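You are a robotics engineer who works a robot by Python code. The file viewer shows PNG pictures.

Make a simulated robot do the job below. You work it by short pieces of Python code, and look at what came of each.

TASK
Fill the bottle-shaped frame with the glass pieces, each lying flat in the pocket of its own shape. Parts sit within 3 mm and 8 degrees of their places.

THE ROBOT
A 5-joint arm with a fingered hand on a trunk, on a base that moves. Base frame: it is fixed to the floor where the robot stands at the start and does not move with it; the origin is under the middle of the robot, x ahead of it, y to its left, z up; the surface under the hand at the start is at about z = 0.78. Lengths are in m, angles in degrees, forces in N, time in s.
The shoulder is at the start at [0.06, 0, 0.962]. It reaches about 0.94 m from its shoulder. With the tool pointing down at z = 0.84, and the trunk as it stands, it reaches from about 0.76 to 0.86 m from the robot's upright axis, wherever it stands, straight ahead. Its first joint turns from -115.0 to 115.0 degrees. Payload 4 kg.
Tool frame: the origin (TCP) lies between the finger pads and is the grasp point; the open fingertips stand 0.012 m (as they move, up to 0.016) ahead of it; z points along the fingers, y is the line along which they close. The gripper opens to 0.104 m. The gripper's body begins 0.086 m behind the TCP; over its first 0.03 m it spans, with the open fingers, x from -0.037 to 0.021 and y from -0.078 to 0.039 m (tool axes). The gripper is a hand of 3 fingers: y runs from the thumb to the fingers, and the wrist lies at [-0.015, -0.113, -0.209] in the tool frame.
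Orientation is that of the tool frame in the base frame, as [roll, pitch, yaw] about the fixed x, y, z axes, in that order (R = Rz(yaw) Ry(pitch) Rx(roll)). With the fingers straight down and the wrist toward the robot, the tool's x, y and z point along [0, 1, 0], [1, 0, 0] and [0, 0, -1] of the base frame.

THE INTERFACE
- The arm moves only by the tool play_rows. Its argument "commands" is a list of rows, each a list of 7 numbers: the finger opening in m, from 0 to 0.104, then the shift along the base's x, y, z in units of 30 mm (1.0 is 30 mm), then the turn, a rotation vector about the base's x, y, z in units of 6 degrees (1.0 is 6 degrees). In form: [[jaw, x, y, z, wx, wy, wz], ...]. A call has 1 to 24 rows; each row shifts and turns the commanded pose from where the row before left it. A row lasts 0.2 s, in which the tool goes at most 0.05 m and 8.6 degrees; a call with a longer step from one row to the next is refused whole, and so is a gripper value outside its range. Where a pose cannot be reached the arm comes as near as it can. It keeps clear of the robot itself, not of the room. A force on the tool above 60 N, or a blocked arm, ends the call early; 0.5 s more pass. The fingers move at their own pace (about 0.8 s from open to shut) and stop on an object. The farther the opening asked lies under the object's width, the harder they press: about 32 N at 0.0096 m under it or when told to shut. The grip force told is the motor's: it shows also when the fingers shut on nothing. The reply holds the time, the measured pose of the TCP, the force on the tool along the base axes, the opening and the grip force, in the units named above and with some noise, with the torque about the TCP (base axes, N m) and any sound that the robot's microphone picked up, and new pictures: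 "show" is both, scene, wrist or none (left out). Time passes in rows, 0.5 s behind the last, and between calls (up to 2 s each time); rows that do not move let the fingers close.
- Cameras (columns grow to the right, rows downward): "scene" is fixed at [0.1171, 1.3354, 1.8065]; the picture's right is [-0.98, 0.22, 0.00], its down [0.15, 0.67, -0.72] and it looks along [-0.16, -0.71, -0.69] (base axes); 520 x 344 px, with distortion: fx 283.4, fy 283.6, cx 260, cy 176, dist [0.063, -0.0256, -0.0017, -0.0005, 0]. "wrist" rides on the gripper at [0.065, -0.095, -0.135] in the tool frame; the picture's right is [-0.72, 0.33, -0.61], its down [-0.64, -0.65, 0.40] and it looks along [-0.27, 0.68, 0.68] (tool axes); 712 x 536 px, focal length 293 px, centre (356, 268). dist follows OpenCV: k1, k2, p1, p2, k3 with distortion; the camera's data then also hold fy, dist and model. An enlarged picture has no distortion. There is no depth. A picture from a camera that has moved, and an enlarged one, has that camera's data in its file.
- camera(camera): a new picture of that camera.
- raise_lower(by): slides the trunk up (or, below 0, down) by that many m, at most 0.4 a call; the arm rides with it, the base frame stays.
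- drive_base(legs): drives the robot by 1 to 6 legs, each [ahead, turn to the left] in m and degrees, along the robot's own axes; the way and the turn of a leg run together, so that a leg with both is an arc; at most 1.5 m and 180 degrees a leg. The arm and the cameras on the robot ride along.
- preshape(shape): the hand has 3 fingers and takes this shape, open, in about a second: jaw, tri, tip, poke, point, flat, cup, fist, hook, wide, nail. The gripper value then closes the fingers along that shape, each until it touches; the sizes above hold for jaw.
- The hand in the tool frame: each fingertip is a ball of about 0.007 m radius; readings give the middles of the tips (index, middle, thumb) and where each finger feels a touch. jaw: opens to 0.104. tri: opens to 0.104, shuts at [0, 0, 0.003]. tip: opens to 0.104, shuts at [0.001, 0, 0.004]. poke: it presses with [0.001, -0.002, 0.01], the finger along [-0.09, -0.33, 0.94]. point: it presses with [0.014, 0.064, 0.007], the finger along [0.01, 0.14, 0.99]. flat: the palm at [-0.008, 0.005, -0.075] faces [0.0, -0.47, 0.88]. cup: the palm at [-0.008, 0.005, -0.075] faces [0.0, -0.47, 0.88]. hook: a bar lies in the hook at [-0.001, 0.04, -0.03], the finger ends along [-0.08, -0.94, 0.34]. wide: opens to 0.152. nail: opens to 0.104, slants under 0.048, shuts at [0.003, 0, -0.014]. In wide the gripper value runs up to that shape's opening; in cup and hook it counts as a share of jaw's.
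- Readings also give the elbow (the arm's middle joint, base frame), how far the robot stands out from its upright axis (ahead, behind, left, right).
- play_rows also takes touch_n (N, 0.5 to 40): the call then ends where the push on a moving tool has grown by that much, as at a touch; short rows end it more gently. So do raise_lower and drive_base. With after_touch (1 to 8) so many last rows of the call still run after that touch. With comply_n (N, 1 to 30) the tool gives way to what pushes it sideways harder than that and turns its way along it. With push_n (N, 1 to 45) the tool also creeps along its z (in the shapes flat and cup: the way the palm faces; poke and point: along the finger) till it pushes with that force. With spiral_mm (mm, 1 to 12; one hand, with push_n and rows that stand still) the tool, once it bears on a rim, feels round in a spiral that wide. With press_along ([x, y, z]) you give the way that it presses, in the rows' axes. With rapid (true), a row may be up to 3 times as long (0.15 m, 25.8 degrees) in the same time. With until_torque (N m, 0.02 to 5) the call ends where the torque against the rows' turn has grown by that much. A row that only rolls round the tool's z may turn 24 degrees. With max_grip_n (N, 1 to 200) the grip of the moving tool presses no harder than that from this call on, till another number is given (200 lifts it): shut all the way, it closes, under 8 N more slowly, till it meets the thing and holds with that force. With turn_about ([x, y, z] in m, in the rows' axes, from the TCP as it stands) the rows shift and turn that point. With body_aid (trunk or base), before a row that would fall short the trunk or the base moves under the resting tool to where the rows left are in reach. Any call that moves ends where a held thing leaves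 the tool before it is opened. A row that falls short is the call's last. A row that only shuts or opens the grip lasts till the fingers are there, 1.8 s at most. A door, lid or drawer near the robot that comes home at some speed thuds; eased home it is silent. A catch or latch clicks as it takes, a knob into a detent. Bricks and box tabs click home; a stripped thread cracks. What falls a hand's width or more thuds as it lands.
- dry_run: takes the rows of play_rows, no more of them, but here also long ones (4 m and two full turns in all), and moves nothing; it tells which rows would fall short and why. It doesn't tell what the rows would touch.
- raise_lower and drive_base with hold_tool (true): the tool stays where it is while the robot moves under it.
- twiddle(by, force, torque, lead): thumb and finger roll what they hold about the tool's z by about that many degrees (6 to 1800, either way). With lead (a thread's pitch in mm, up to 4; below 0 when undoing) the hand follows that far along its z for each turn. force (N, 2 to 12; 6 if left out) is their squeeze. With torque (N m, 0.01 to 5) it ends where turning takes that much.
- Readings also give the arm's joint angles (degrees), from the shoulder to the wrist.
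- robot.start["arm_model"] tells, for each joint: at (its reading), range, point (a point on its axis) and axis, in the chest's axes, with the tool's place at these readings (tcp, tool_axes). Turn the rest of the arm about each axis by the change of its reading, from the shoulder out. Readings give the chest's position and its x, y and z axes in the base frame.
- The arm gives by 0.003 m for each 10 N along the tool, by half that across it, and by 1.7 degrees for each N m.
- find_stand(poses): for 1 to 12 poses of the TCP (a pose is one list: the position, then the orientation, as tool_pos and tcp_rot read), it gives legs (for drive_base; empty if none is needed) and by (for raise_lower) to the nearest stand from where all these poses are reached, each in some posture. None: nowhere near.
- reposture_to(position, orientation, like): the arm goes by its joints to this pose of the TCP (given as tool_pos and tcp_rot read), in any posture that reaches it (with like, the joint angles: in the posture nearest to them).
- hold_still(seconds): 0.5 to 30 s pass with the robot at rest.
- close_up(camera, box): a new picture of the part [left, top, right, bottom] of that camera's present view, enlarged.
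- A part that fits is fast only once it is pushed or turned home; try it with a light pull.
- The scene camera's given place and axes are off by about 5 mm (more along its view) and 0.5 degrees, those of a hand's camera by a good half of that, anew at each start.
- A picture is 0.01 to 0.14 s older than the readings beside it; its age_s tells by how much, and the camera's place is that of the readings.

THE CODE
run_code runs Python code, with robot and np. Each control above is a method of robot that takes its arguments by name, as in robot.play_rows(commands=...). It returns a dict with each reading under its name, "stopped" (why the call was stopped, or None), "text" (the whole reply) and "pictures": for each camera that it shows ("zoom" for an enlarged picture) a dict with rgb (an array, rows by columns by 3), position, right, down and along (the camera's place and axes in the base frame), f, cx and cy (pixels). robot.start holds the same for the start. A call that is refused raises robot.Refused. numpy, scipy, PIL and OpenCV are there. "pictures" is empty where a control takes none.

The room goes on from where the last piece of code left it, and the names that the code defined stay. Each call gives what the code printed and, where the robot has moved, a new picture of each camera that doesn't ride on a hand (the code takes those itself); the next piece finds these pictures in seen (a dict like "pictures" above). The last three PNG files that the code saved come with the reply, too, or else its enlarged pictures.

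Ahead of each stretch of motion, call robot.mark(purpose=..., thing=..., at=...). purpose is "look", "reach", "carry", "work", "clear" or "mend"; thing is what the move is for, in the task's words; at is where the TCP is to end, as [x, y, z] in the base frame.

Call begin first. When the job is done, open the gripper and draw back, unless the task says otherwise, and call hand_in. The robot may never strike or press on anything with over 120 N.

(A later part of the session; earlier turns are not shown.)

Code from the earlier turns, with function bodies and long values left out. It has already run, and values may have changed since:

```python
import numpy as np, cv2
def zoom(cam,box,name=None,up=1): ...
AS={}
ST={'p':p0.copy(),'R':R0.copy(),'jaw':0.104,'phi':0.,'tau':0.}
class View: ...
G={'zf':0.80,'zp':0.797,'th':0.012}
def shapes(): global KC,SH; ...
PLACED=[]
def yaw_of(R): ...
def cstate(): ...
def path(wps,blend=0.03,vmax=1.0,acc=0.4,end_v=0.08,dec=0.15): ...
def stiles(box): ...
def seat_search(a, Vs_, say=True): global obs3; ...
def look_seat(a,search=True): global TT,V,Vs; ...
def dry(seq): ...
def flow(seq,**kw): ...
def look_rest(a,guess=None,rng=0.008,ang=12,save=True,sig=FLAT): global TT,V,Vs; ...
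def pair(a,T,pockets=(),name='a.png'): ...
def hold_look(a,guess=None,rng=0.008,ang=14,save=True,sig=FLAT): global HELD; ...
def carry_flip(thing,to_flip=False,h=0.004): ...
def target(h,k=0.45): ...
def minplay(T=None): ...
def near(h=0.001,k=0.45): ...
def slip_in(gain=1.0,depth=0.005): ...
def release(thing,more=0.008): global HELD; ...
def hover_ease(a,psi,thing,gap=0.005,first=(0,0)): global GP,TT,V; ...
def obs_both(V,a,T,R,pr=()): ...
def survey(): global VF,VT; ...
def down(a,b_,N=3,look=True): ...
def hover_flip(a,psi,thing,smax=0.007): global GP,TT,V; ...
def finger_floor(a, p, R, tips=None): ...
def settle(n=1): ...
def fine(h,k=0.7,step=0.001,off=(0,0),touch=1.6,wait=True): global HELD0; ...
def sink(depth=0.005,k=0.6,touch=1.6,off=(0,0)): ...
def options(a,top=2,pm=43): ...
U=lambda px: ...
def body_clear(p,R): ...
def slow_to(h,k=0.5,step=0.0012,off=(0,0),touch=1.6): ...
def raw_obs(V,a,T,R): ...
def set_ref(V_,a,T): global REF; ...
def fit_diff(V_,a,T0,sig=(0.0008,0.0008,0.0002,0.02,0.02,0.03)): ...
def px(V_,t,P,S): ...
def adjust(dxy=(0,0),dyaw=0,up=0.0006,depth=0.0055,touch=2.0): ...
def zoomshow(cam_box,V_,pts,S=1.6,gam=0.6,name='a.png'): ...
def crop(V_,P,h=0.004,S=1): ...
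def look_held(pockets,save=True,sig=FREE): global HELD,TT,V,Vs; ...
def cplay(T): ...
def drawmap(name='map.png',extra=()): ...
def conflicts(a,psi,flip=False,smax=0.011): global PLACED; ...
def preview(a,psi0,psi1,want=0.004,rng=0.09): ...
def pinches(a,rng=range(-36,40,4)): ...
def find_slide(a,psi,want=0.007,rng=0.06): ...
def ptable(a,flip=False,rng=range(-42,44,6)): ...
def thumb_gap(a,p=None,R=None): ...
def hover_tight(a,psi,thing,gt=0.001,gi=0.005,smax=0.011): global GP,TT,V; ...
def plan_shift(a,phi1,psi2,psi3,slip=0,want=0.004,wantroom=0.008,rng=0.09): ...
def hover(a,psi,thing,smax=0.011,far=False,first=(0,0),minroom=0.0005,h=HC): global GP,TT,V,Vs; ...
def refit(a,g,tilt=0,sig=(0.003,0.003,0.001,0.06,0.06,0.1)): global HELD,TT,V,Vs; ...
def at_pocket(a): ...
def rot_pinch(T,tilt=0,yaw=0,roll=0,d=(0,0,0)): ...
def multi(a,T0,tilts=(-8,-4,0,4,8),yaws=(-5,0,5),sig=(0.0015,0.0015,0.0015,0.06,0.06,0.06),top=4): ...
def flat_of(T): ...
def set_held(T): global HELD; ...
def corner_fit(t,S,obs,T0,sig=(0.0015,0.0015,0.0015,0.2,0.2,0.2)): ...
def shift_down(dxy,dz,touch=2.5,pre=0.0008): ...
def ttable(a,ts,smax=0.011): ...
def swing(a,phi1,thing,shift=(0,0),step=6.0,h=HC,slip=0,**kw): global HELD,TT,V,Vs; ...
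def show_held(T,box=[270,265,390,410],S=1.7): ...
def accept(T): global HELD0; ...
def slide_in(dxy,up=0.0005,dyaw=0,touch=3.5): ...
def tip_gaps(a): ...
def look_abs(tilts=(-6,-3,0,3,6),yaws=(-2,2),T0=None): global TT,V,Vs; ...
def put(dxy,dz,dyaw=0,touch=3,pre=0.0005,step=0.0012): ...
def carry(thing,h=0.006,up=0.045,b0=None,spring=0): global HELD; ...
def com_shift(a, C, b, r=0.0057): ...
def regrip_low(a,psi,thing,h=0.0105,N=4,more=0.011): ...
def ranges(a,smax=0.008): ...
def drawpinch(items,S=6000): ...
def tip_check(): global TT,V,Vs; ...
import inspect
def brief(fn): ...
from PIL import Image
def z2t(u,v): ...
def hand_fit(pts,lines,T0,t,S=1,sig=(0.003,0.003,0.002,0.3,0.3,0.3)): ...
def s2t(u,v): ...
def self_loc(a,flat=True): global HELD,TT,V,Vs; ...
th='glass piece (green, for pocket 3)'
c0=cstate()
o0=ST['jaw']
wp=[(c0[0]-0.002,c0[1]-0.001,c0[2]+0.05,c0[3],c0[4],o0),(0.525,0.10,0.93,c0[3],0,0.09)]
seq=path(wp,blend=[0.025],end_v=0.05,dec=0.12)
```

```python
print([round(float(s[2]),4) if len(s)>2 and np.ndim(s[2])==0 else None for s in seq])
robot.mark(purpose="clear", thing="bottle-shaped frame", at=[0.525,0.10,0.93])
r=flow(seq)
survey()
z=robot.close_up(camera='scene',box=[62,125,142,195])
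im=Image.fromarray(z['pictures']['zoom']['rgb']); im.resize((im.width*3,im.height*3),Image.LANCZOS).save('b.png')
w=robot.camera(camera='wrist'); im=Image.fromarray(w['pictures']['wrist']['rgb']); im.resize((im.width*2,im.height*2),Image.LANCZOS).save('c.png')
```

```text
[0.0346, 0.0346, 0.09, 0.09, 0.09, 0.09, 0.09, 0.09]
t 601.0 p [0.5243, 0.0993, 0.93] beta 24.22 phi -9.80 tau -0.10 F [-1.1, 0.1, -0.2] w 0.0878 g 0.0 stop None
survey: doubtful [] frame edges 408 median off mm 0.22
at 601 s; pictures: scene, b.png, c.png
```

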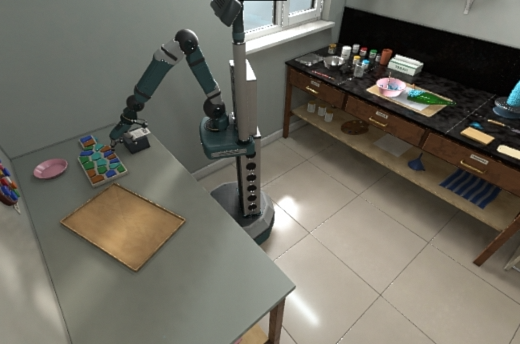

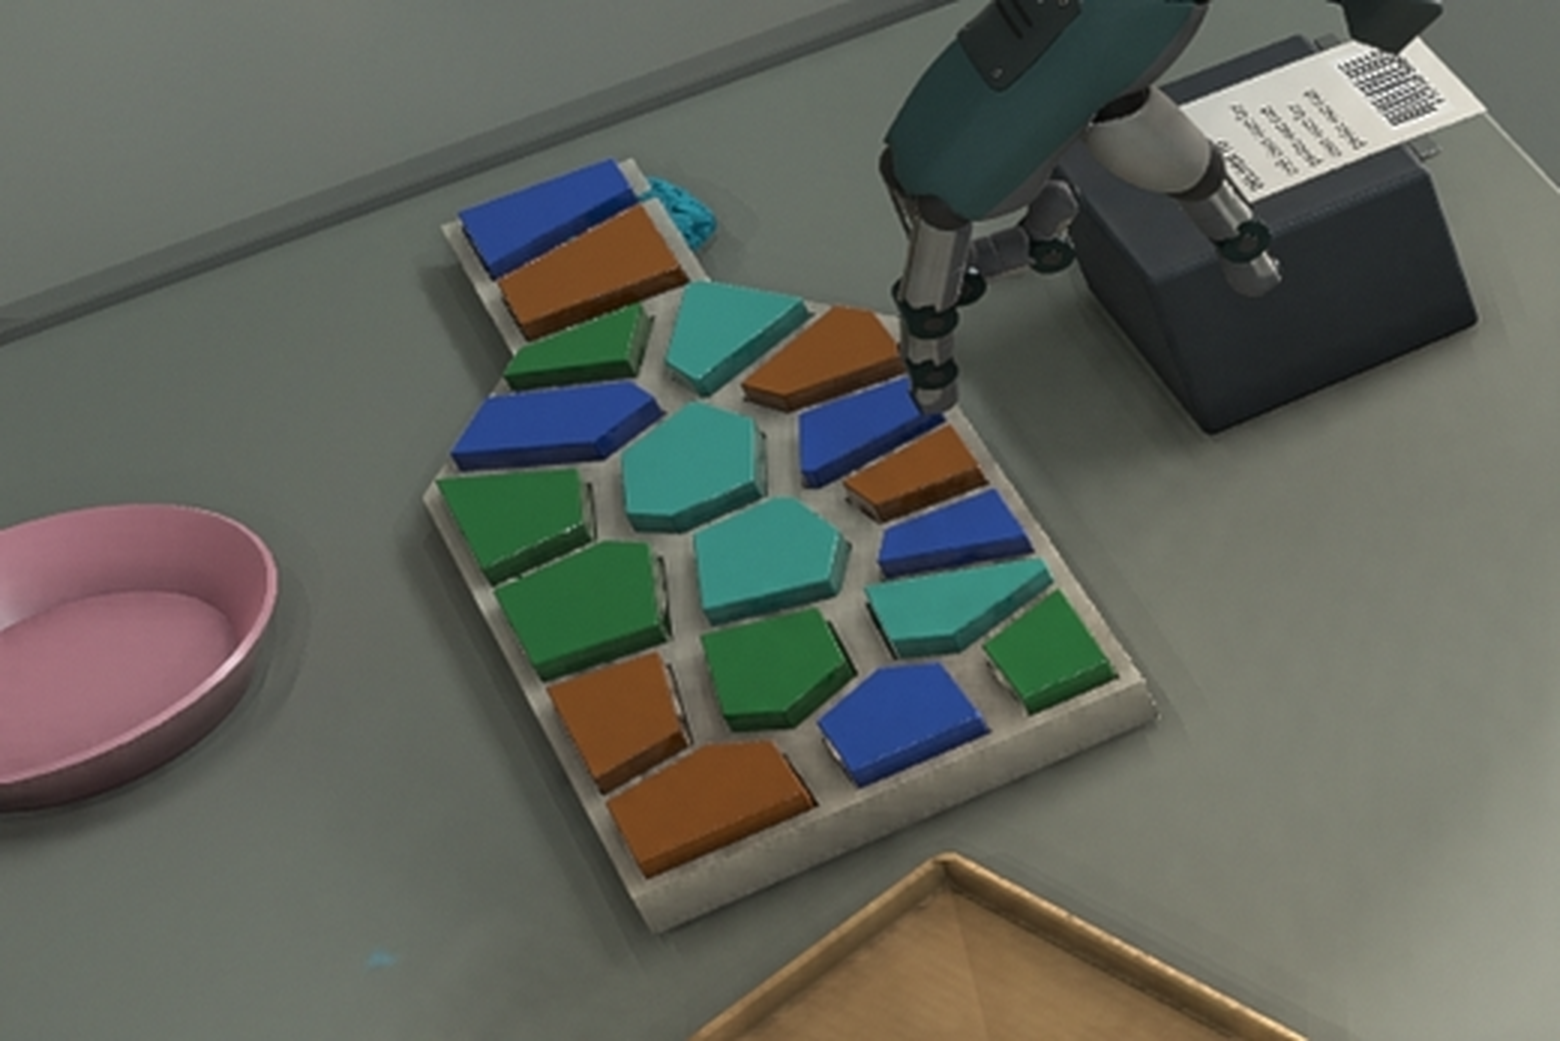

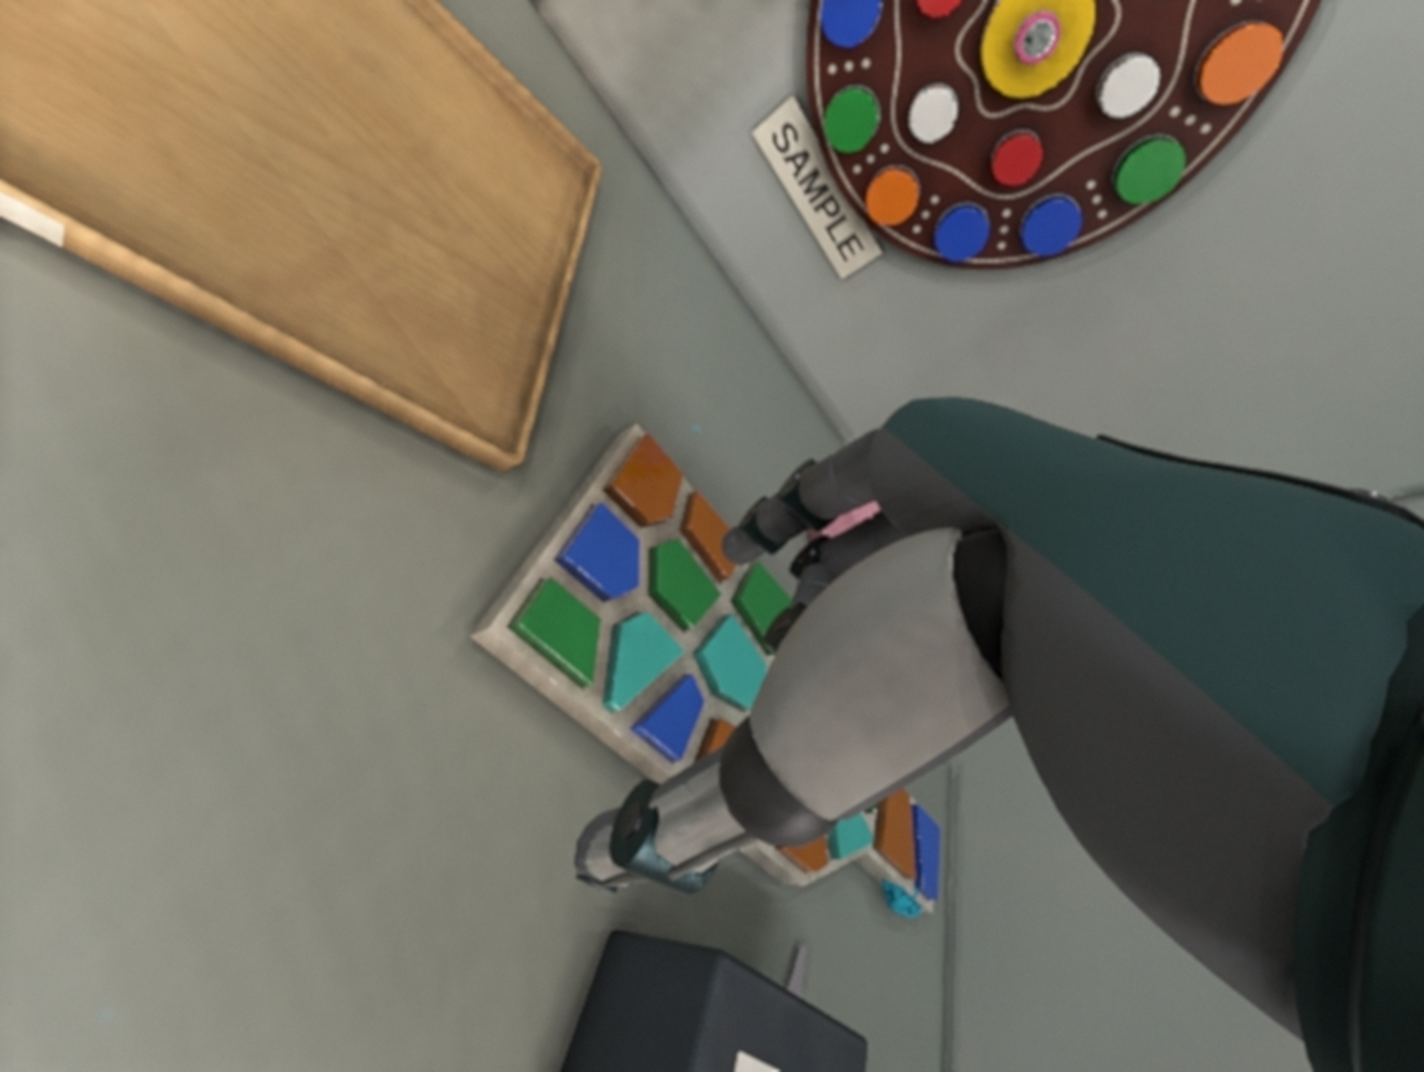

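```python
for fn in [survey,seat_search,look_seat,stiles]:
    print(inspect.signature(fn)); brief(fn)
```

```text
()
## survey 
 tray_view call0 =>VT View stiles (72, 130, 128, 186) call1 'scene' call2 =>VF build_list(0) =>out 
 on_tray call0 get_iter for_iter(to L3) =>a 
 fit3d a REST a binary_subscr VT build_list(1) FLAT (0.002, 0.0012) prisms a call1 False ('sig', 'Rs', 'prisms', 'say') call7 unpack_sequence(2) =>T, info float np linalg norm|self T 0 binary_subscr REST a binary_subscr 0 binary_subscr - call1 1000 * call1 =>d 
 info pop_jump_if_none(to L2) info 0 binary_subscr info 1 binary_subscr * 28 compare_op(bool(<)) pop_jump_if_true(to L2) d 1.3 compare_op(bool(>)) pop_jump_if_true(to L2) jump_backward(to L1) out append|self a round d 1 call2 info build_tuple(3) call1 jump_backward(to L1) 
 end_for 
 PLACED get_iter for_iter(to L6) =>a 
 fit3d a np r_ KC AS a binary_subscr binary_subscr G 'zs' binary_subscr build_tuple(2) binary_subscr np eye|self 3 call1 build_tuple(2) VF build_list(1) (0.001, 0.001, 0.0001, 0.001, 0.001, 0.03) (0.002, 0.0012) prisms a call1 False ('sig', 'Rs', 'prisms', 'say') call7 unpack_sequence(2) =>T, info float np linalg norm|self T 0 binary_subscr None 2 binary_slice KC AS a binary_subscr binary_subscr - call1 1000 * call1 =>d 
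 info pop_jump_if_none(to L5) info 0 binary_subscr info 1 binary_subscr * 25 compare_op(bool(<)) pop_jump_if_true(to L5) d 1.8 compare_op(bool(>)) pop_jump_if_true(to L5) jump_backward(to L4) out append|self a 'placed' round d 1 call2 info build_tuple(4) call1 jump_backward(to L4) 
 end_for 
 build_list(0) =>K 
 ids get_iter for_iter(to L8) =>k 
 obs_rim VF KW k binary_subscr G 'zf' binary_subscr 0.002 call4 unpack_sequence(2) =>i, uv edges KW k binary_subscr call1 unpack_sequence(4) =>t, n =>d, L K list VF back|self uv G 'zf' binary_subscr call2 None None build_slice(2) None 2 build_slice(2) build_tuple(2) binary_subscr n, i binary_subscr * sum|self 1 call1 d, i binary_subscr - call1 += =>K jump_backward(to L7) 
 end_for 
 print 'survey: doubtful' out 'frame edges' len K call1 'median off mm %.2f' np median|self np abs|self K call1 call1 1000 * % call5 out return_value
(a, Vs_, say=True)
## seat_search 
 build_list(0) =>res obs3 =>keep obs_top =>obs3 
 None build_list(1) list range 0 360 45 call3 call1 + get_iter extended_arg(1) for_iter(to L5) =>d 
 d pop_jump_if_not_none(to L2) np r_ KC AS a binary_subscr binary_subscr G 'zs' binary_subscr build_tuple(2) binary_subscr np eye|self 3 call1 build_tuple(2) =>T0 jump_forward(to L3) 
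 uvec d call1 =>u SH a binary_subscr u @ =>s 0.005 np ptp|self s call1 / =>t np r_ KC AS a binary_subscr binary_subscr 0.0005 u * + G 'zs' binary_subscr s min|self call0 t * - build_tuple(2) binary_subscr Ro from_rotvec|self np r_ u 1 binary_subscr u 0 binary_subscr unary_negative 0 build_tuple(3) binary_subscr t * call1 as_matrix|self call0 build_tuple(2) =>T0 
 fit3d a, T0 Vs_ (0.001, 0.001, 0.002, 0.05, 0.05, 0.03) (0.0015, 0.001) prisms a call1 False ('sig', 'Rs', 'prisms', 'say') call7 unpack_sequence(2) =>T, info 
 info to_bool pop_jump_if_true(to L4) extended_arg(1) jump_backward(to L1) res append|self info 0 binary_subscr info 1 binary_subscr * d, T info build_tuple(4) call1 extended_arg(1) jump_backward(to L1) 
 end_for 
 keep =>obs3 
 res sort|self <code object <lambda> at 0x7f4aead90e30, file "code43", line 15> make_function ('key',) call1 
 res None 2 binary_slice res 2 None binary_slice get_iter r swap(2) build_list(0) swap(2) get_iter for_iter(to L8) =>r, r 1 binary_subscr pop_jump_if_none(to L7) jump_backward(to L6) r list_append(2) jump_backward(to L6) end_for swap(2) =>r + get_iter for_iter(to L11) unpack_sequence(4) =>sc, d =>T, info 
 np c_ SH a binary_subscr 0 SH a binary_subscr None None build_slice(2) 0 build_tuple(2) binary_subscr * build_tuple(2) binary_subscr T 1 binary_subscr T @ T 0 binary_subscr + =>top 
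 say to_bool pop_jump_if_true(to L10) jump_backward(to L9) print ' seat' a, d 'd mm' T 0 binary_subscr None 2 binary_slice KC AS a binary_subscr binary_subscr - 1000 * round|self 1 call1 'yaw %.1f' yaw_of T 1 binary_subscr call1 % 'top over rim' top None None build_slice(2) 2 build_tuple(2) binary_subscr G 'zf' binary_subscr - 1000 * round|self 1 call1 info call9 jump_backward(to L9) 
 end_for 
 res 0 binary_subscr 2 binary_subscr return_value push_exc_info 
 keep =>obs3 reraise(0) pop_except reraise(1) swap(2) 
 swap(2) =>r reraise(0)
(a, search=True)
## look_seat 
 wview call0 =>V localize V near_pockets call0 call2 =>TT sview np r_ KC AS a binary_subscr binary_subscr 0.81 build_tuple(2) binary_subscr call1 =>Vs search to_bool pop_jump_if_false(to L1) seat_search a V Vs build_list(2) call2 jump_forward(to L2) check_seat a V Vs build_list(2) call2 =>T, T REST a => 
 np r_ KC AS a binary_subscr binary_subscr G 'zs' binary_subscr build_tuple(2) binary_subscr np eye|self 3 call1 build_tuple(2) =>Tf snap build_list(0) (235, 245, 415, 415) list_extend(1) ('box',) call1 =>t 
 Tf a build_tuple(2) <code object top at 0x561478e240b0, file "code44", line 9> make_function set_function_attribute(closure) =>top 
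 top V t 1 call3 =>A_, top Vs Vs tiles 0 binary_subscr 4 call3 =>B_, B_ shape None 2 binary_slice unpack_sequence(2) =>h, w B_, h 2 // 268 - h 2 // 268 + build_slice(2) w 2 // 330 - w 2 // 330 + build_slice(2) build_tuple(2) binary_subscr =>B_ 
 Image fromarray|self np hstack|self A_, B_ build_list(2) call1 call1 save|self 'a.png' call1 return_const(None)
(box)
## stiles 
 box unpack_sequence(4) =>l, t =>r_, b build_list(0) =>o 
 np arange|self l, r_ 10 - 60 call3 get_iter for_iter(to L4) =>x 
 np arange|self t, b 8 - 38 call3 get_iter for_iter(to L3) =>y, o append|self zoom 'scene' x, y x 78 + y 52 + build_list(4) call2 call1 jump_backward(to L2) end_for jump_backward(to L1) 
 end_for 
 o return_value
at 601 s; pictures: none, as the robot has not moved
```

```python
VF=View(stiles((72,130,128,186)),'scene')
for q in sorted(PLACED,key=lambda q:AS[q]):
    T=seat_search(q,[VF],say=False)
    top=np.c_[SH[q],0*SH[q][:,0]]@T[1].T+T[0]
    print(AS[q],q,'d mm',((T[0][:2]-KC[AS[q]])*1000).round(1),'yaw %.1f'%yaw_of(T[1]),'tilt %.1f'%np.degrees(np.arccos(T[1][2,2])),'top over rim',((top[:,2]-G['zf'])*1000).round(1))
t=VF.tiles[0] if len(VF.tiles)==1 else zoom('scene',[62,131,140,187])
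S=4
im=cv2.resize(t['rgb'],None,fx=S,fy=S,interpolation=cv2.INTER_CUBIC)
for q in PLACED:
    P=np.c_[SH[q]+KC[AS[q]],np.full(len(SH[q]),G['zs'])]
    for u in px(VF,t,P,S): cv2.circle(im,tuple(int(round(x)) for x in u),2,(255,255,0),-1)
print(im.shape,len(PLACED))
Image.fromarray(im).save('a.png')
```

```text
1 A d mm [0.6 0.3] yaw 0.7 tilt 1.7 top over rim [6.4 7.3 7.7 7.8 6.8]
2 F d mm [-0.  -0.1] yaw 0.6 tilt 1.5 top over rim [7.  7.8 8.2 8.1 7.3]
3 N d mm [-0.1 -0.1] yaw 0.2 tilt 1.4 top over rim [7.2 8.3 8.2 7.4]
4 Q d mm [0.6 0.3] yaw 0.1 tilt 1.2 top over rim [6.9 7.8 7.7 6.6]
5 E d mm [0.9 0.4] yaw 0.4 tilt 1.5 top over rim [7.3 7.  7.4 8.4 7.8]
6 G d mm [-1.1 -0.5] yaw -0.2 tilt 0.9 top over rim [7.6 6.9 6.9 7.7 7.8]
7 S d mm [0.9 0.4] yaw 0.2 tilt 0.4 top over rim [8.  7.9 7.8 7.6 7.8]
8 O d mm [0.2 0.3] yaw 1.0 tilt 1.0 top over rim [7.2 7.1 7.4 7.5 7.9 7.9]
9 H d mm [-0.9 -0.3] yaw 0.4 tilt 0.3 top over rim [7.  7.2 7.3 7.2]
10 I d mm [-0.6 -0.4] yaw 0.8 tilt 1.3 top over rim [7.3 7.9 8.3 7.8]
11 R d mm [0.9 0.3] yaw 0.0 tilt 1.3 top over rim [7.5 8.3 8.5 7.2]
12 J d mm [0.5 0.1] yaw -1.2 tilt 0.8 top over rim [7.9 7.6 7.7 8.1 8.3 8.2]
13 C d mm [-0.4 -0.2] yaw -0.1 tilt 0.9 top over rim [7.1 6.9 7.2 7.5 7.1]
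14 D d mm [-0.3 -0.2] yaw 1.6 tilt 0.5 top over rim [7.4 7.4 7.5 7.8 7.8]
15 K d mm [ 0.  -0.1] yaw 0.4 tilt 0.5 top over rim [8.  7.8 7.8 8.2 8.4]
16 P d mm [0.5 0.1] yaw -0.8 tilt 1.3 top over rim [8.  7.8 7.  7. ]
17 M d mm [-0.2  0.4] yaw 0.2 tilt 1.2 top over rim [7.7 8.3 8.4 8.8 8.7]
18 B d mm [-0.4 -0.1] yaw -0.0 tilt 0.6 top over rim [7.5 8.  7.8 7.5]
19 L d mm [0. 0.] yaw -0.0 tilt 1.0 top over rim [6.8 7.2 7.5 6.7]
(1388, 2080, 3) 19
at 601 s; pictures: none, as the robot has not moved
```

```python
for nm,box in (('d.png',[74,132,122,164]),('e.png',[76,154,124,186])):
    t=zoom('scene',box); S=2.4
    im=cv2.resize(t['rgb'],None,fx=S*2,fy=S*2,interpolation=cv2.INTER_CUBIC) if t['rgb'].shape[1]<400 else cv2.resize(t['rgb'],None,fx=S,fy=S,interpolation=cv2.INTER_CUBIC)
    S=im.shape[1]/t['rgb'].shape[1]
    for q in PLACED:
        P=np.c_[SH[q]+KC[AS[q]],np.full(len(SH[q]),G['zs'])]
        for u in px(VF,t,P,S): cv2.circle(im,tuple(int(round(x)) for x in u),2,(255,255,0),-1)
    print(im.shape); Image.fromarray(im).save(nm)
```

```text
(833, 1248, 3)
(833, 1248, 3)
at 601 s; pictures: d.png, e.png
```

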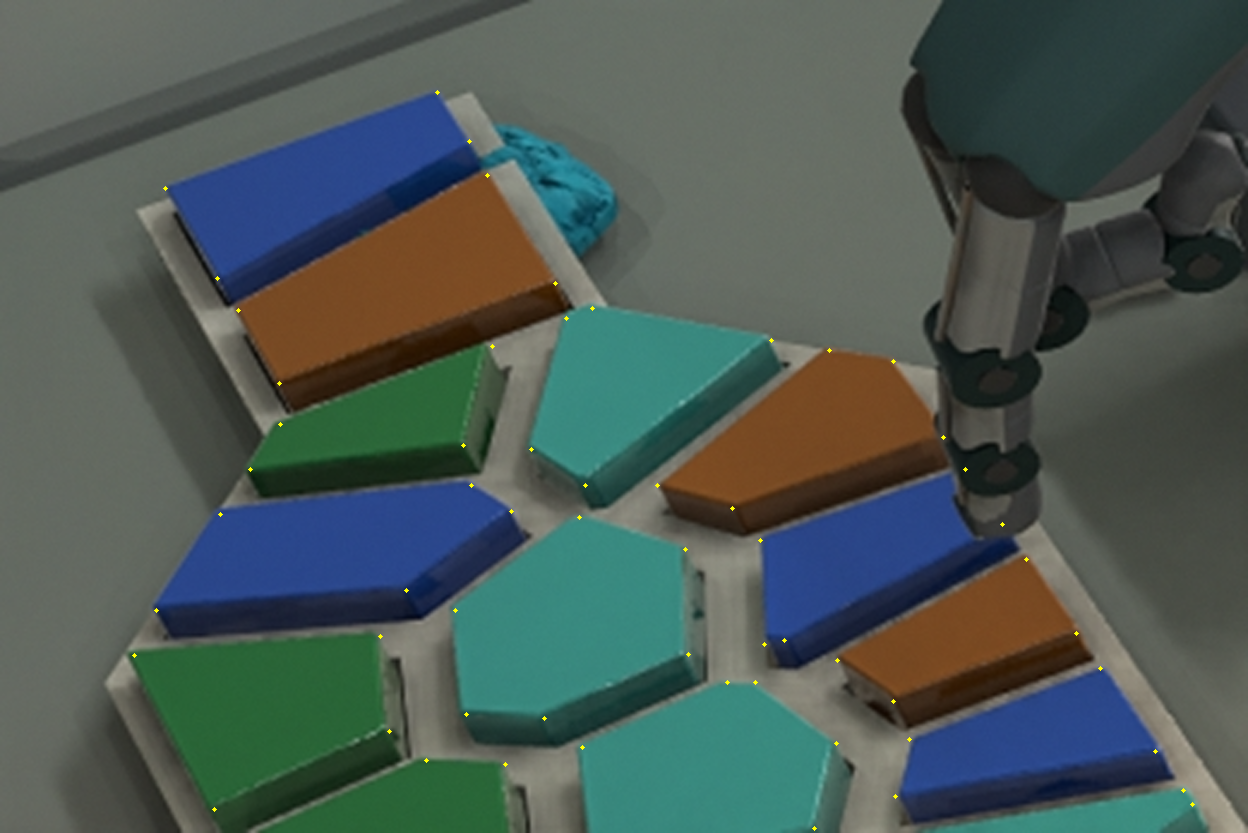

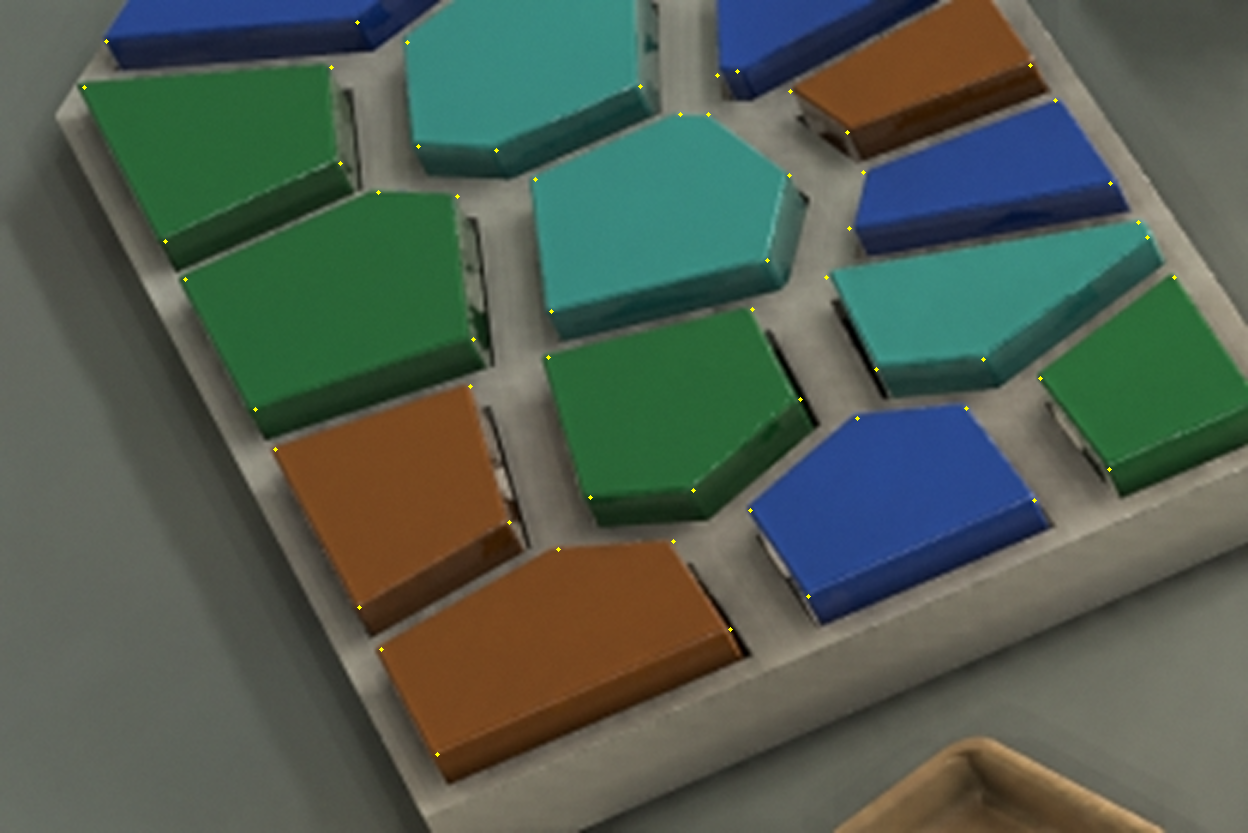

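Request:
hand_in()

```text
Handed in.
```

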